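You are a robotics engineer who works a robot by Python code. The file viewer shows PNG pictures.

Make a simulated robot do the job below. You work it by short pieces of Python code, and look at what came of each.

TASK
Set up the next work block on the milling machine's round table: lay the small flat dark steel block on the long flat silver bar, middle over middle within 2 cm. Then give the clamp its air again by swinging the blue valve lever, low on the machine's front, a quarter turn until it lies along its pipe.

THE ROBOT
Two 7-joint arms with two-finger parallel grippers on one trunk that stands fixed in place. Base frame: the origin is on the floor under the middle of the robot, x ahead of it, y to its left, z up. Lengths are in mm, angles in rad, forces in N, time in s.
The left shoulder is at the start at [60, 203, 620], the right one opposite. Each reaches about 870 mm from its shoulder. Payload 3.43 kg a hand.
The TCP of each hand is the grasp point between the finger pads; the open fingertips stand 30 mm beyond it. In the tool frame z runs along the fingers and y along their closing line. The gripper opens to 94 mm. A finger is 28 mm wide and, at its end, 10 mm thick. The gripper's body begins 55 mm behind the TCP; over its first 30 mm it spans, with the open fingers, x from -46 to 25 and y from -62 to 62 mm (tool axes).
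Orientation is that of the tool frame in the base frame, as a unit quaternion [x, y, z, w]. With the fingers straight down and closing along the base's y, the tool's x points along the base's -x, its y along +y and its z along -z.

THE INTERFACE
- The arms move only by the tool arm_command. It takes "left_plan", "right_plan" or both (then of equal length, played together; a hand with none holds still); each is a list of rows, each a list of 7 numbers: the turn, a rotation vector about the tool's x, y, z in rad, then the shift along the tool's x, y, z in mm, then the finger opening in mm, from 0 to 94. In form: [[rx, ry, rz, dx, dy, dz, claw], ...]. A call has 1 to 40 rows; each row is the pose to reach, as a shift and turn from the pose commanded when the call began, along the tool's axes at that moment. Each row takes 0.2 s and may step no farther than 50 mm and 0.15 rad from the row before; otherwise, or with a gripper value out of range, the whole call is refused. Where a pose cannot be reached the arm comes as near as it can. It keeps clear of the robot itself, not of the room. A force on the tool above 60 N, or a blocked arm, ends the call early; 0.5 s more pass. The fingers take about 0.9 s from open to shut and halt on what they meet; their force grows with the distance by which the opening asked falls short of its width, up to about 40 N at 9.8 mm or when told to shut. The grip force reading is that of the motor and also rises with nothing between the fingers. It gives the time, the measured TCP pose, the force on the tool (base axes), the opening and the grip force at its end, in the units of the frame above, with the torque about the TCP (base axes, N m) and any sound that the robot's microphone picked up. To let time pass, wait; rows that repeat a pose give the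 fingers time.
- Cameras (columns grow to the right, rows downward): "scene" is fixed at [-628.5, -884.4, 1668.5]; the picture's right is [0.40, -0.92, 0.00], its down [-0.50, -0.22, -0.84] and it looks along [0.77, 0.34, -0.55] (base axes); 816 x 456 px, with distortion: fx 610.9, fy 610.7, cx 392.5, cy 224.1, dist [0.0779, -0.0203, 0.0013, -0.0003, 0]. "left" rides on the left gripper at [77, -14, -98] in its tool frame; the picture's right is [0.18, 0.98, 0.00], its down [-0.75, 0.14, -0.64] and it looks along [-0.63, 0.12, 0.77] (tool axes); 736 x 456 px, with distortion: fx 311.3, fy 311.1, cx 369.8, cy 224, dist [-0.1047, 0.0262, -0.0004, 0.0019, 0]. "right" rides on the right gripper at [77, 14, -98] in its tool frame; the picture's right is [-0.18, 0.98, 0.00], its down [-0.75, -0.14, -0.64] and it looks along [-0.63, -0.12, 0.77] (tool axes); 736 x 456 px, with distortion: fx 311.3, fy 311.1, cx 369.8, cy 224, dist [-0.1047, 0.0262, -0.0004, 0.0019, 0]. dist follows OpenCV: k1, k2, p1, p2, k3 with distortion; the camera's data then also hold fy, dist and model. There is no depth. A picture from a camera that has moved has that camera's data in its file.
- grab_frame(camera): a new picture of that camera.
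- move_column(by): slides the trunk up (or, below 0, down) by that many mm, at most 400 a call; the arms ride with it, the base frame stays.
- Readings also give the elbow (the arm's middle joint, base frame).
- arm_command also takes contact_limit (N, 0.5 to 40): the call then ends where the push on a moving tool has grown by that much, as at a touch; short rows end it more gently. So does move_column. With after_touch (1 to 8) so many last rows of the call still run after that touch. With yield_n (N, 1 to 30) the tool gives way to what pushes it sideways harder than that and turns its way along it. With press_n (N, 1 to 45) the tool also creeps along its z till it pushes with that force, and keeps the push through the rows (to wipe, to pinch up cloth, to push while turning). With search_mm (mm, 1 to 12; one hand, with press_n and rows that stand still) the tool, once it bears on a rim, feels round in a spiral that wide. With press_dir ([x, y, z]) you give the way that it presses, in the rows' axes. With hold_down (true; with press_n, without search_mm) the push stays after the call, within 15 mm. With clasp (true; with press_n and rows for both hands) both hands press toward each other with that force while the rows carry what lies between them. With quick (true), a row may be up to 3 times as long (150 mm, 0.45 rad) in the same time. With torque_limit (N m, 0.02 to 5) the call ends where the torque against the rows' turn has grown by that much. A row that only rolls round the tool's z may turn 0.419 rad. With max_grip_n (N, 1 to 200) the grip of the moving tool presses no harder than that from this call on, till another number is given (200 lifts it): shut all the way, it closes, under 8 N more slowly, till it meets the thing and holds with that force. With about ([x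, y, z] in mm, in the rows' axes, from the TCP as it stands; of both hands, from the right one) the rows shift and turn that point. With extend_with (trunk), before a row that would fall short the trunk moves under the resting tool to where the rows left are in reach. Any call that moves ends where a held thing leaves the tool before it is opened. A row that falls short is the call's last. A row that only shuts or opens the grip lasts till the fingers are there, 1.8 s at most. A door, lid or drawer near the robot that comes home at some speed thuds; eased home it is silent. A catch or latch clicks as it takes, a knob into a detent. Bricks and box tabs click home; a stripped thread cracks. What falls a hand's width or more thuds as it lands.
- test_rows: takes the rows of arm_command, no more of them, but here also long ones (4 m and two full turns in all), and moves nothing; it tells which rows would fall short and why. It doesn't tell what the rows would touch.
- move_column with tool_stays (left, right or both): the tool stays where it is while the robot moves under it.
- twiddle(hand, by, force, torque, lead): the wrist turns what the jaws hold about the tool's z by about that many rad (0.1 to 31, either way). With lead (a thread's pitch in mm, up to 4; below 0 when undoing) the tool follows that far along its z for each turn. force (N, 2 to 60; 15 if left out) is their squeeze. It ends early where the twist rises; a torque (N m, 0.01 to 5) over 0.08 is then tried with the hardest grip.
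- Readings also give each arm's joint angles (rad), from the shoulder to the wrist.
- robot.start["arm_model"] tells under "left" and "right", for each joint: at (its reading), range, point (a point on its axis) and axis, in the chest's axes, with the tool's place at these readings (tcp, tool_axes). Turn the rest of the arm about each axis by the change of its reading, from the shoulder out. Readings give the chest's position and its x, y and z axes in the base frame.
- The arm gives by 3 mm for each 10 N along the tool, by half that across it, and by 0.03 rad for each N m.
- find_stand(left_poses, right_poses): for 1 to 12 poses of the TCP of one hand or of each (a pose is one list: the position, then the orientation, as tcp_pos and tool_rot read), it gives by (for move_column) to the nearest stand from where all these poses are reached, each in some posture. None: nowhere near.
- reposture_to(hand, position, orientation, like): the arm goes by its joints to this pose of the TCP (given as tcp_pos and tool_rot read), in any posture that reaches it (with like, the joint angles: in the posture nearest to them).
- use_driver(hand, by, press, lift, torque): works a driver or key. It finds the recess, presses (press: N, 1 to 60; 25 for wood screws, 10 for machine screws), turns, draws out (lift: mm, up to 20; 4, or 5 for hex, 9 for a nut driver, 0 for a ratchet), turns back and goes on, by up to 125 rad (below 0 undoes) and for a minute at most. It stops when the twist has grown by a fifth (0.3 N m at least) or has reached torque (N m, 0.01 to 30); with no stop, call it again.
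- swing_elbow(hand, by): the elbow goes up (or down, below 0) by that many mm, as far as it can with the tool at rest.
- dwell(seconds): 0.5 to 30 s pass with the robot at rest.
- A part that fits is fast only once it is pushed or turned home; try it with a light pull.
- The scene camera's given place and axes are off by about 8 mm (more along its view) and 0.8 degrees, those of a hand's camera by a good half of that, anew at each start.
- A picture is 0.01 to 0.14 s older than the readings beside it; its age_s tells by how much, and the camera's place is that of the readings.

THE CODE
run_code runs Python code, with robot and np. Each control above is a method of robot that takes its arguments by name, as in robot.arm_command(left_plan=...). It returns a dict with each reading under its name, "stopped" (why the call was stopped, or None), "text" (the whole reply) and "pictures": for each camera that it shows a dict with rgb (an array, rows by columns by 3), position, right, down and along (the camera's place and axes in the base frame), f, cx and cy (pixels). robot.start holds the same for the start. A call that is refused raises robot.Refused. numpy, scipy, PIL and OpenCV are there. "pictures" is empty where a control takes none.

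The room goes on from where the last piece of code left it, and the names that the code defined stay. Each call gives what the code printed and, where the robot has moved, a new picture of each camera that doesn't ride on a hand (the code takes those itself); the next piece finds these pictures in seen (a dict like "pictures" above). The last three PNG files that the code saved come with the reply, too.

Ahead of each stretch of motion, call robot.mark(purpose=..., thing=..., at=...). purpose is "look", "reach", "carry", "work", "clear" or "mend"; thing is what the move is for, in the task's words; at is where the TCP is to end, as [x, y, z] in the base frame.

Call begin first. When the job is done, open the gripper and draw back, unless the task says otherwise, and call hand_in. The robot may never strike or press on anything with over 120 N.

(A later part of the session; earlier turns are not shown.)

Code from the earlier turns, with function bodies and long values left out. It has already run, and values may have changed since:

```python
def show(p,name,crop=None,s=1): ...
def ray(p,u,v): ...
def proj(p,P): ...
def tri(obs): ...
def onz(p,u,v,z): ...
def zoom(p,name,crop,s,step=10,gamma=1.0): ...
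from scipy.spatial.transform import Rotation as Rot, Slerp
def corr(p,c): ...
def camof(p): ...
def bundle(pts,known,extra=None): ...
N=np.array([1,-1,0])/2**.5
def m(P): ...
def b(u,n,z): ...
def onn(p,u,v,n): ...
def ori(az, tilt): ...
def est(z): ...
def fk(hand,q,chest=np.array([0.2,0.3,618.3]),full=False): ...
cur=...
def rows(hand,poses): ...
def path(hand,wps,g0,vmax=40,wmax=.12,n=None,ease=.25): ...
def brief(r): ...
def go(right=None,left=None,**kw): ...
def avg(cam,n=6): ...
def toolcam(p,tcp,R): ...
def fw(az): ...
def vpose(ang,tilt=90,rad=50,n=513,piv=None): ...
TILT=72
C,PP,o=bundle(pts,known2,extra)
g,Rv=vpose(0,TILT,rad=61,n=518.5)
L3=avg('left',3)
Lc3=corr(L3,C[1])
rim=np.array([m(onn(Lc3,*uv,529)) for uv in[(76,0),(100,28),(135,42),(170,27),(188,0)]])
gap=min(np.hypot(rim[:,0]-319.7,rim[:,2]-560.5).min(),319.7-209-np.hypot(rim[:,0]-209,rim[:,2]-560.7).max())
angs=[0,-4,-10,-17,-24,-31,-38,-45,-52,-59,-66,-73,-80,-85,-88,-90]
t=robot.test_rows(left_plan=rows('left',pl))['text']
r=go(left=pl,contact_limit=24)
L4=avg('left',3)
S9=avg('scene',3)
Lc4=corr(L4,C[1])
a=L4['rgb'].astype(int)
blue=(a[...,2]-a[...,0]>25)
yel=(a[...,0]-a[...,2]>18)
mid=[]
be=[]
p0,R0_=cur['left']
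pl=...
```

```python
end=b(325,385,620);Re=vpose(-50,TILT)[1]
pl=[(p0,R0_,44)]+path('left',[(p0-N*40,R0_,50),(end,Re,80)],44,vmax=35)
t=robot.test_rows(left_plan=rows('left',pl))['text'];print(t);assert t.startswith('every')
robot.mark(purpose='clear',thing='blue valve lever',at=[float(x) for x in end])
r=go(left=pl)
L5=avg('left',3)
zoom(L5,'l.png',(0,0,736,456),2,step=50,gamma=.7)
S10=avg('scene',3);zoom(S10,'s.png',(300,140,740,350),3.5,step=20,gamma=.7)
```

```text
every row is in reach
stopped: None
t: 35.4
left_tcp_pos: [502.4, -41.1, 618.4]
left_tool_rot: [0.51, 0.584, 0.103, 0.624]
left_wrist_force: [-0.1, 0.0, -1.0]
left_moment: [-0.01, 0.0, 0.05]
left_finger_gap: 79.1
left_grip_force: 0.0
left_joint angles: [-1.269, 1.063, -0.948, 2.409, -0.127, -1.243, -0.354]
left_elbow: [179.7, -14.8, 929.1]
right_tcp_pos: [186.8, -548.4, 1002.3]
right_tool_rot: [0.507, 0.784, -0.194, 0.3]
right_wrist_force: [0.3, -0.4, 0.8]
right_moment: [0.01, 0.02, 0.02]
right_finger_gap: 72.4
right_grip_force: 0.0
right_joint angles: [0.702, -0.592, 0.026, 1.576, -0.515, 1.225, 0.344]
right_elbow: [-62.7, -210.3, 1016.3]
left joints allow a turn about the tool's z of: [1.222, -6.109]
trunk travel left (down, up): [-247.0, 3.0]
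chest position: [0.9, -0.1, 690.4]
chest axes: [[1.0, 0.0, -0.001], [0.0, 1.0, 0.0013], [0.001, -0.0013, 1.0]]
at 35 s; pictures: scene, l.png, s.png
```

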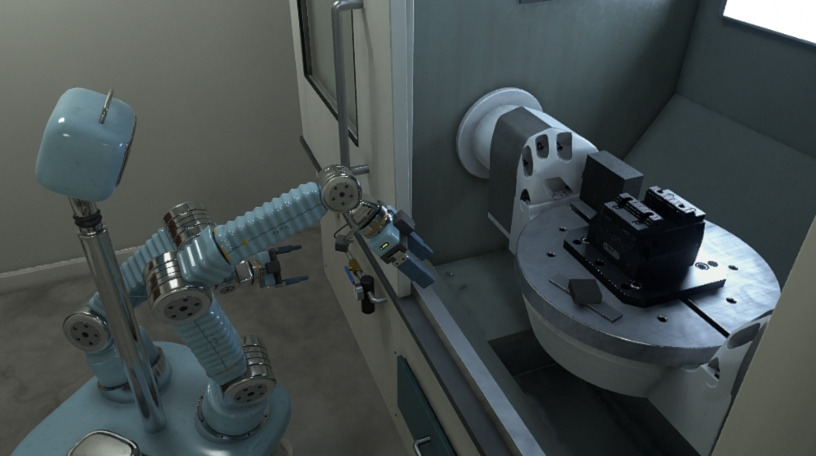

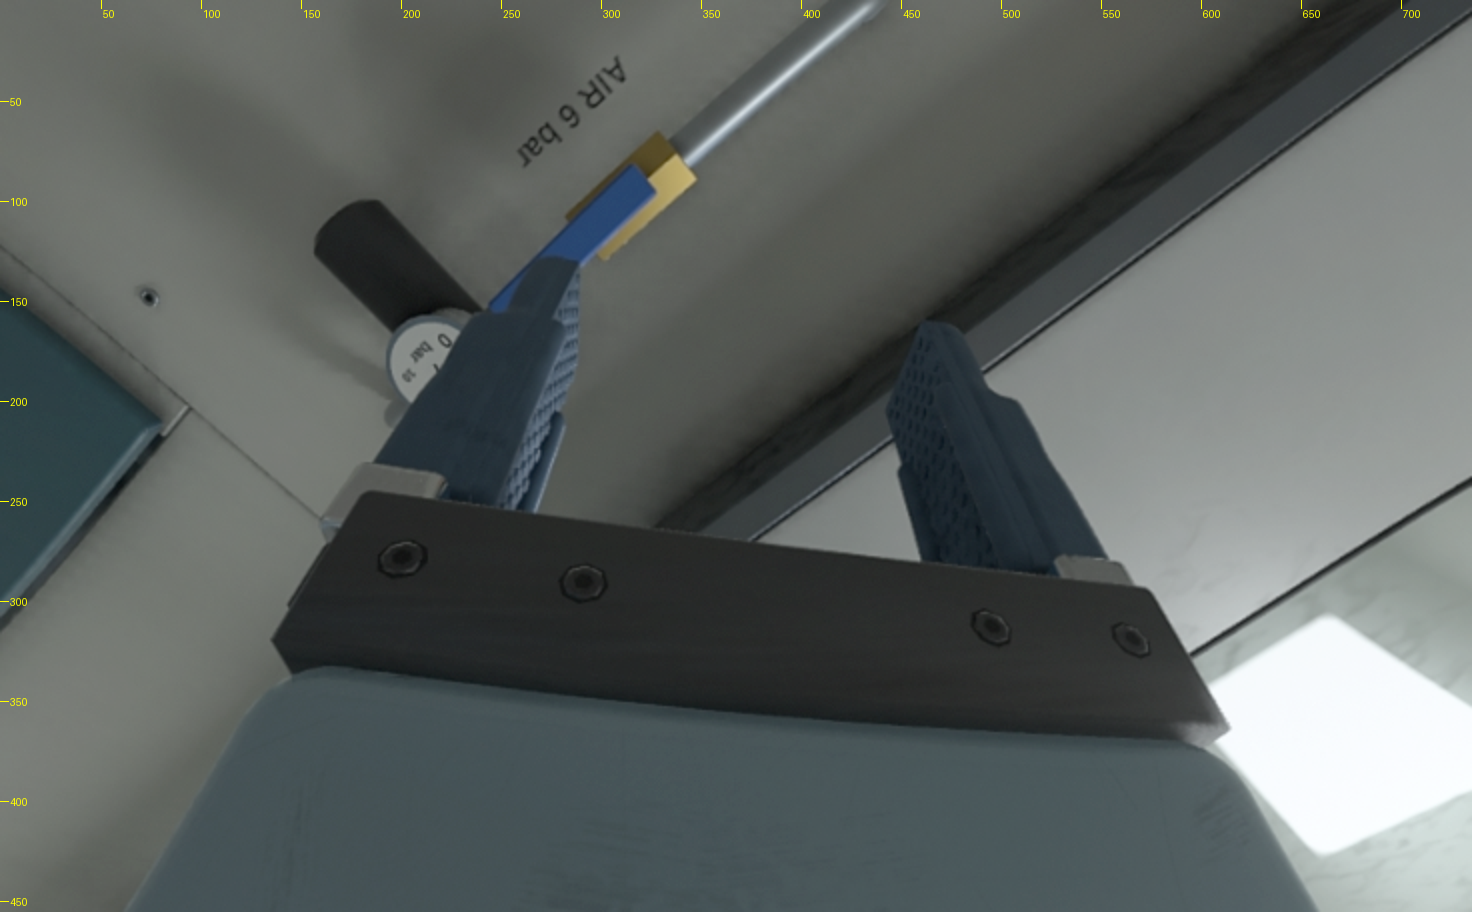

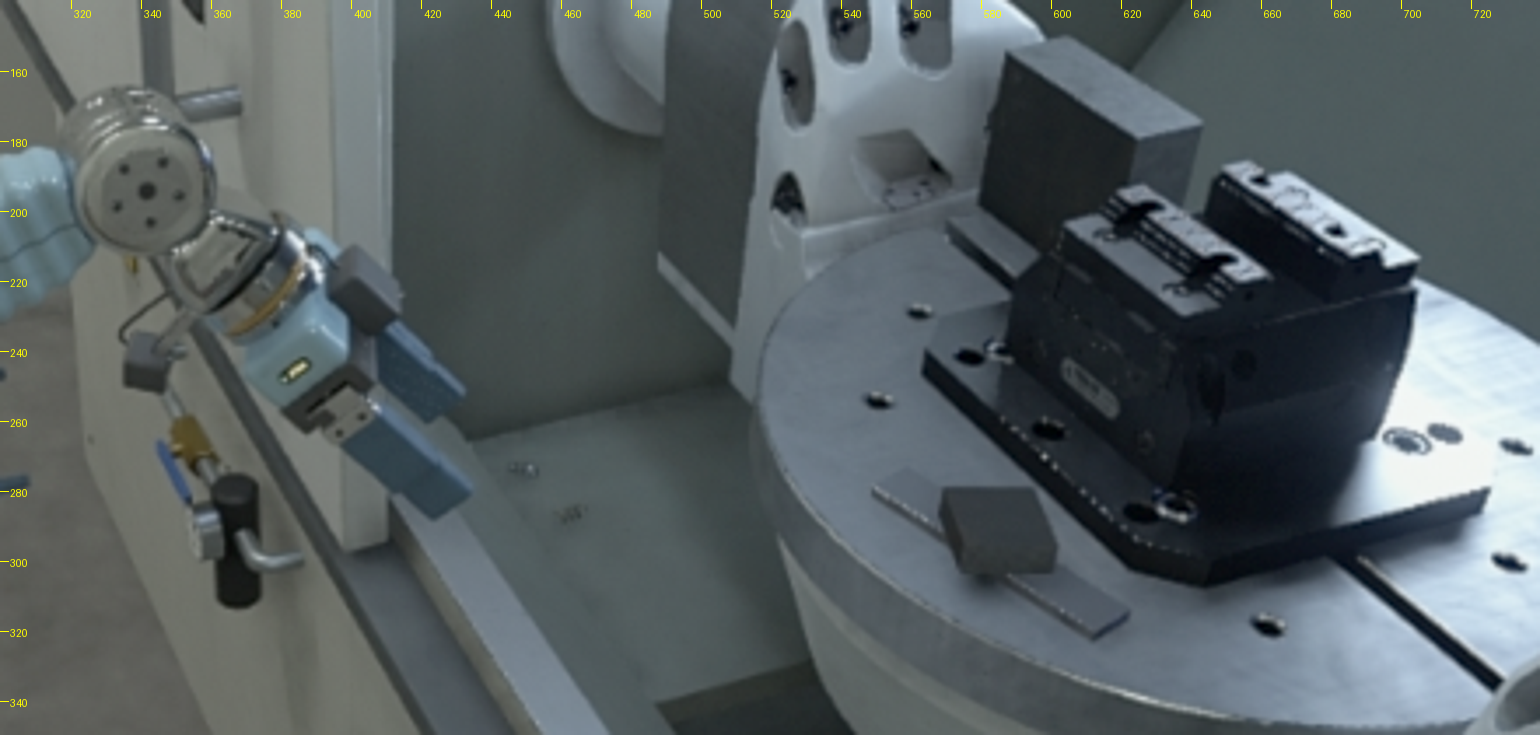

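Request:
hand_in()

```text
Handed in.
```

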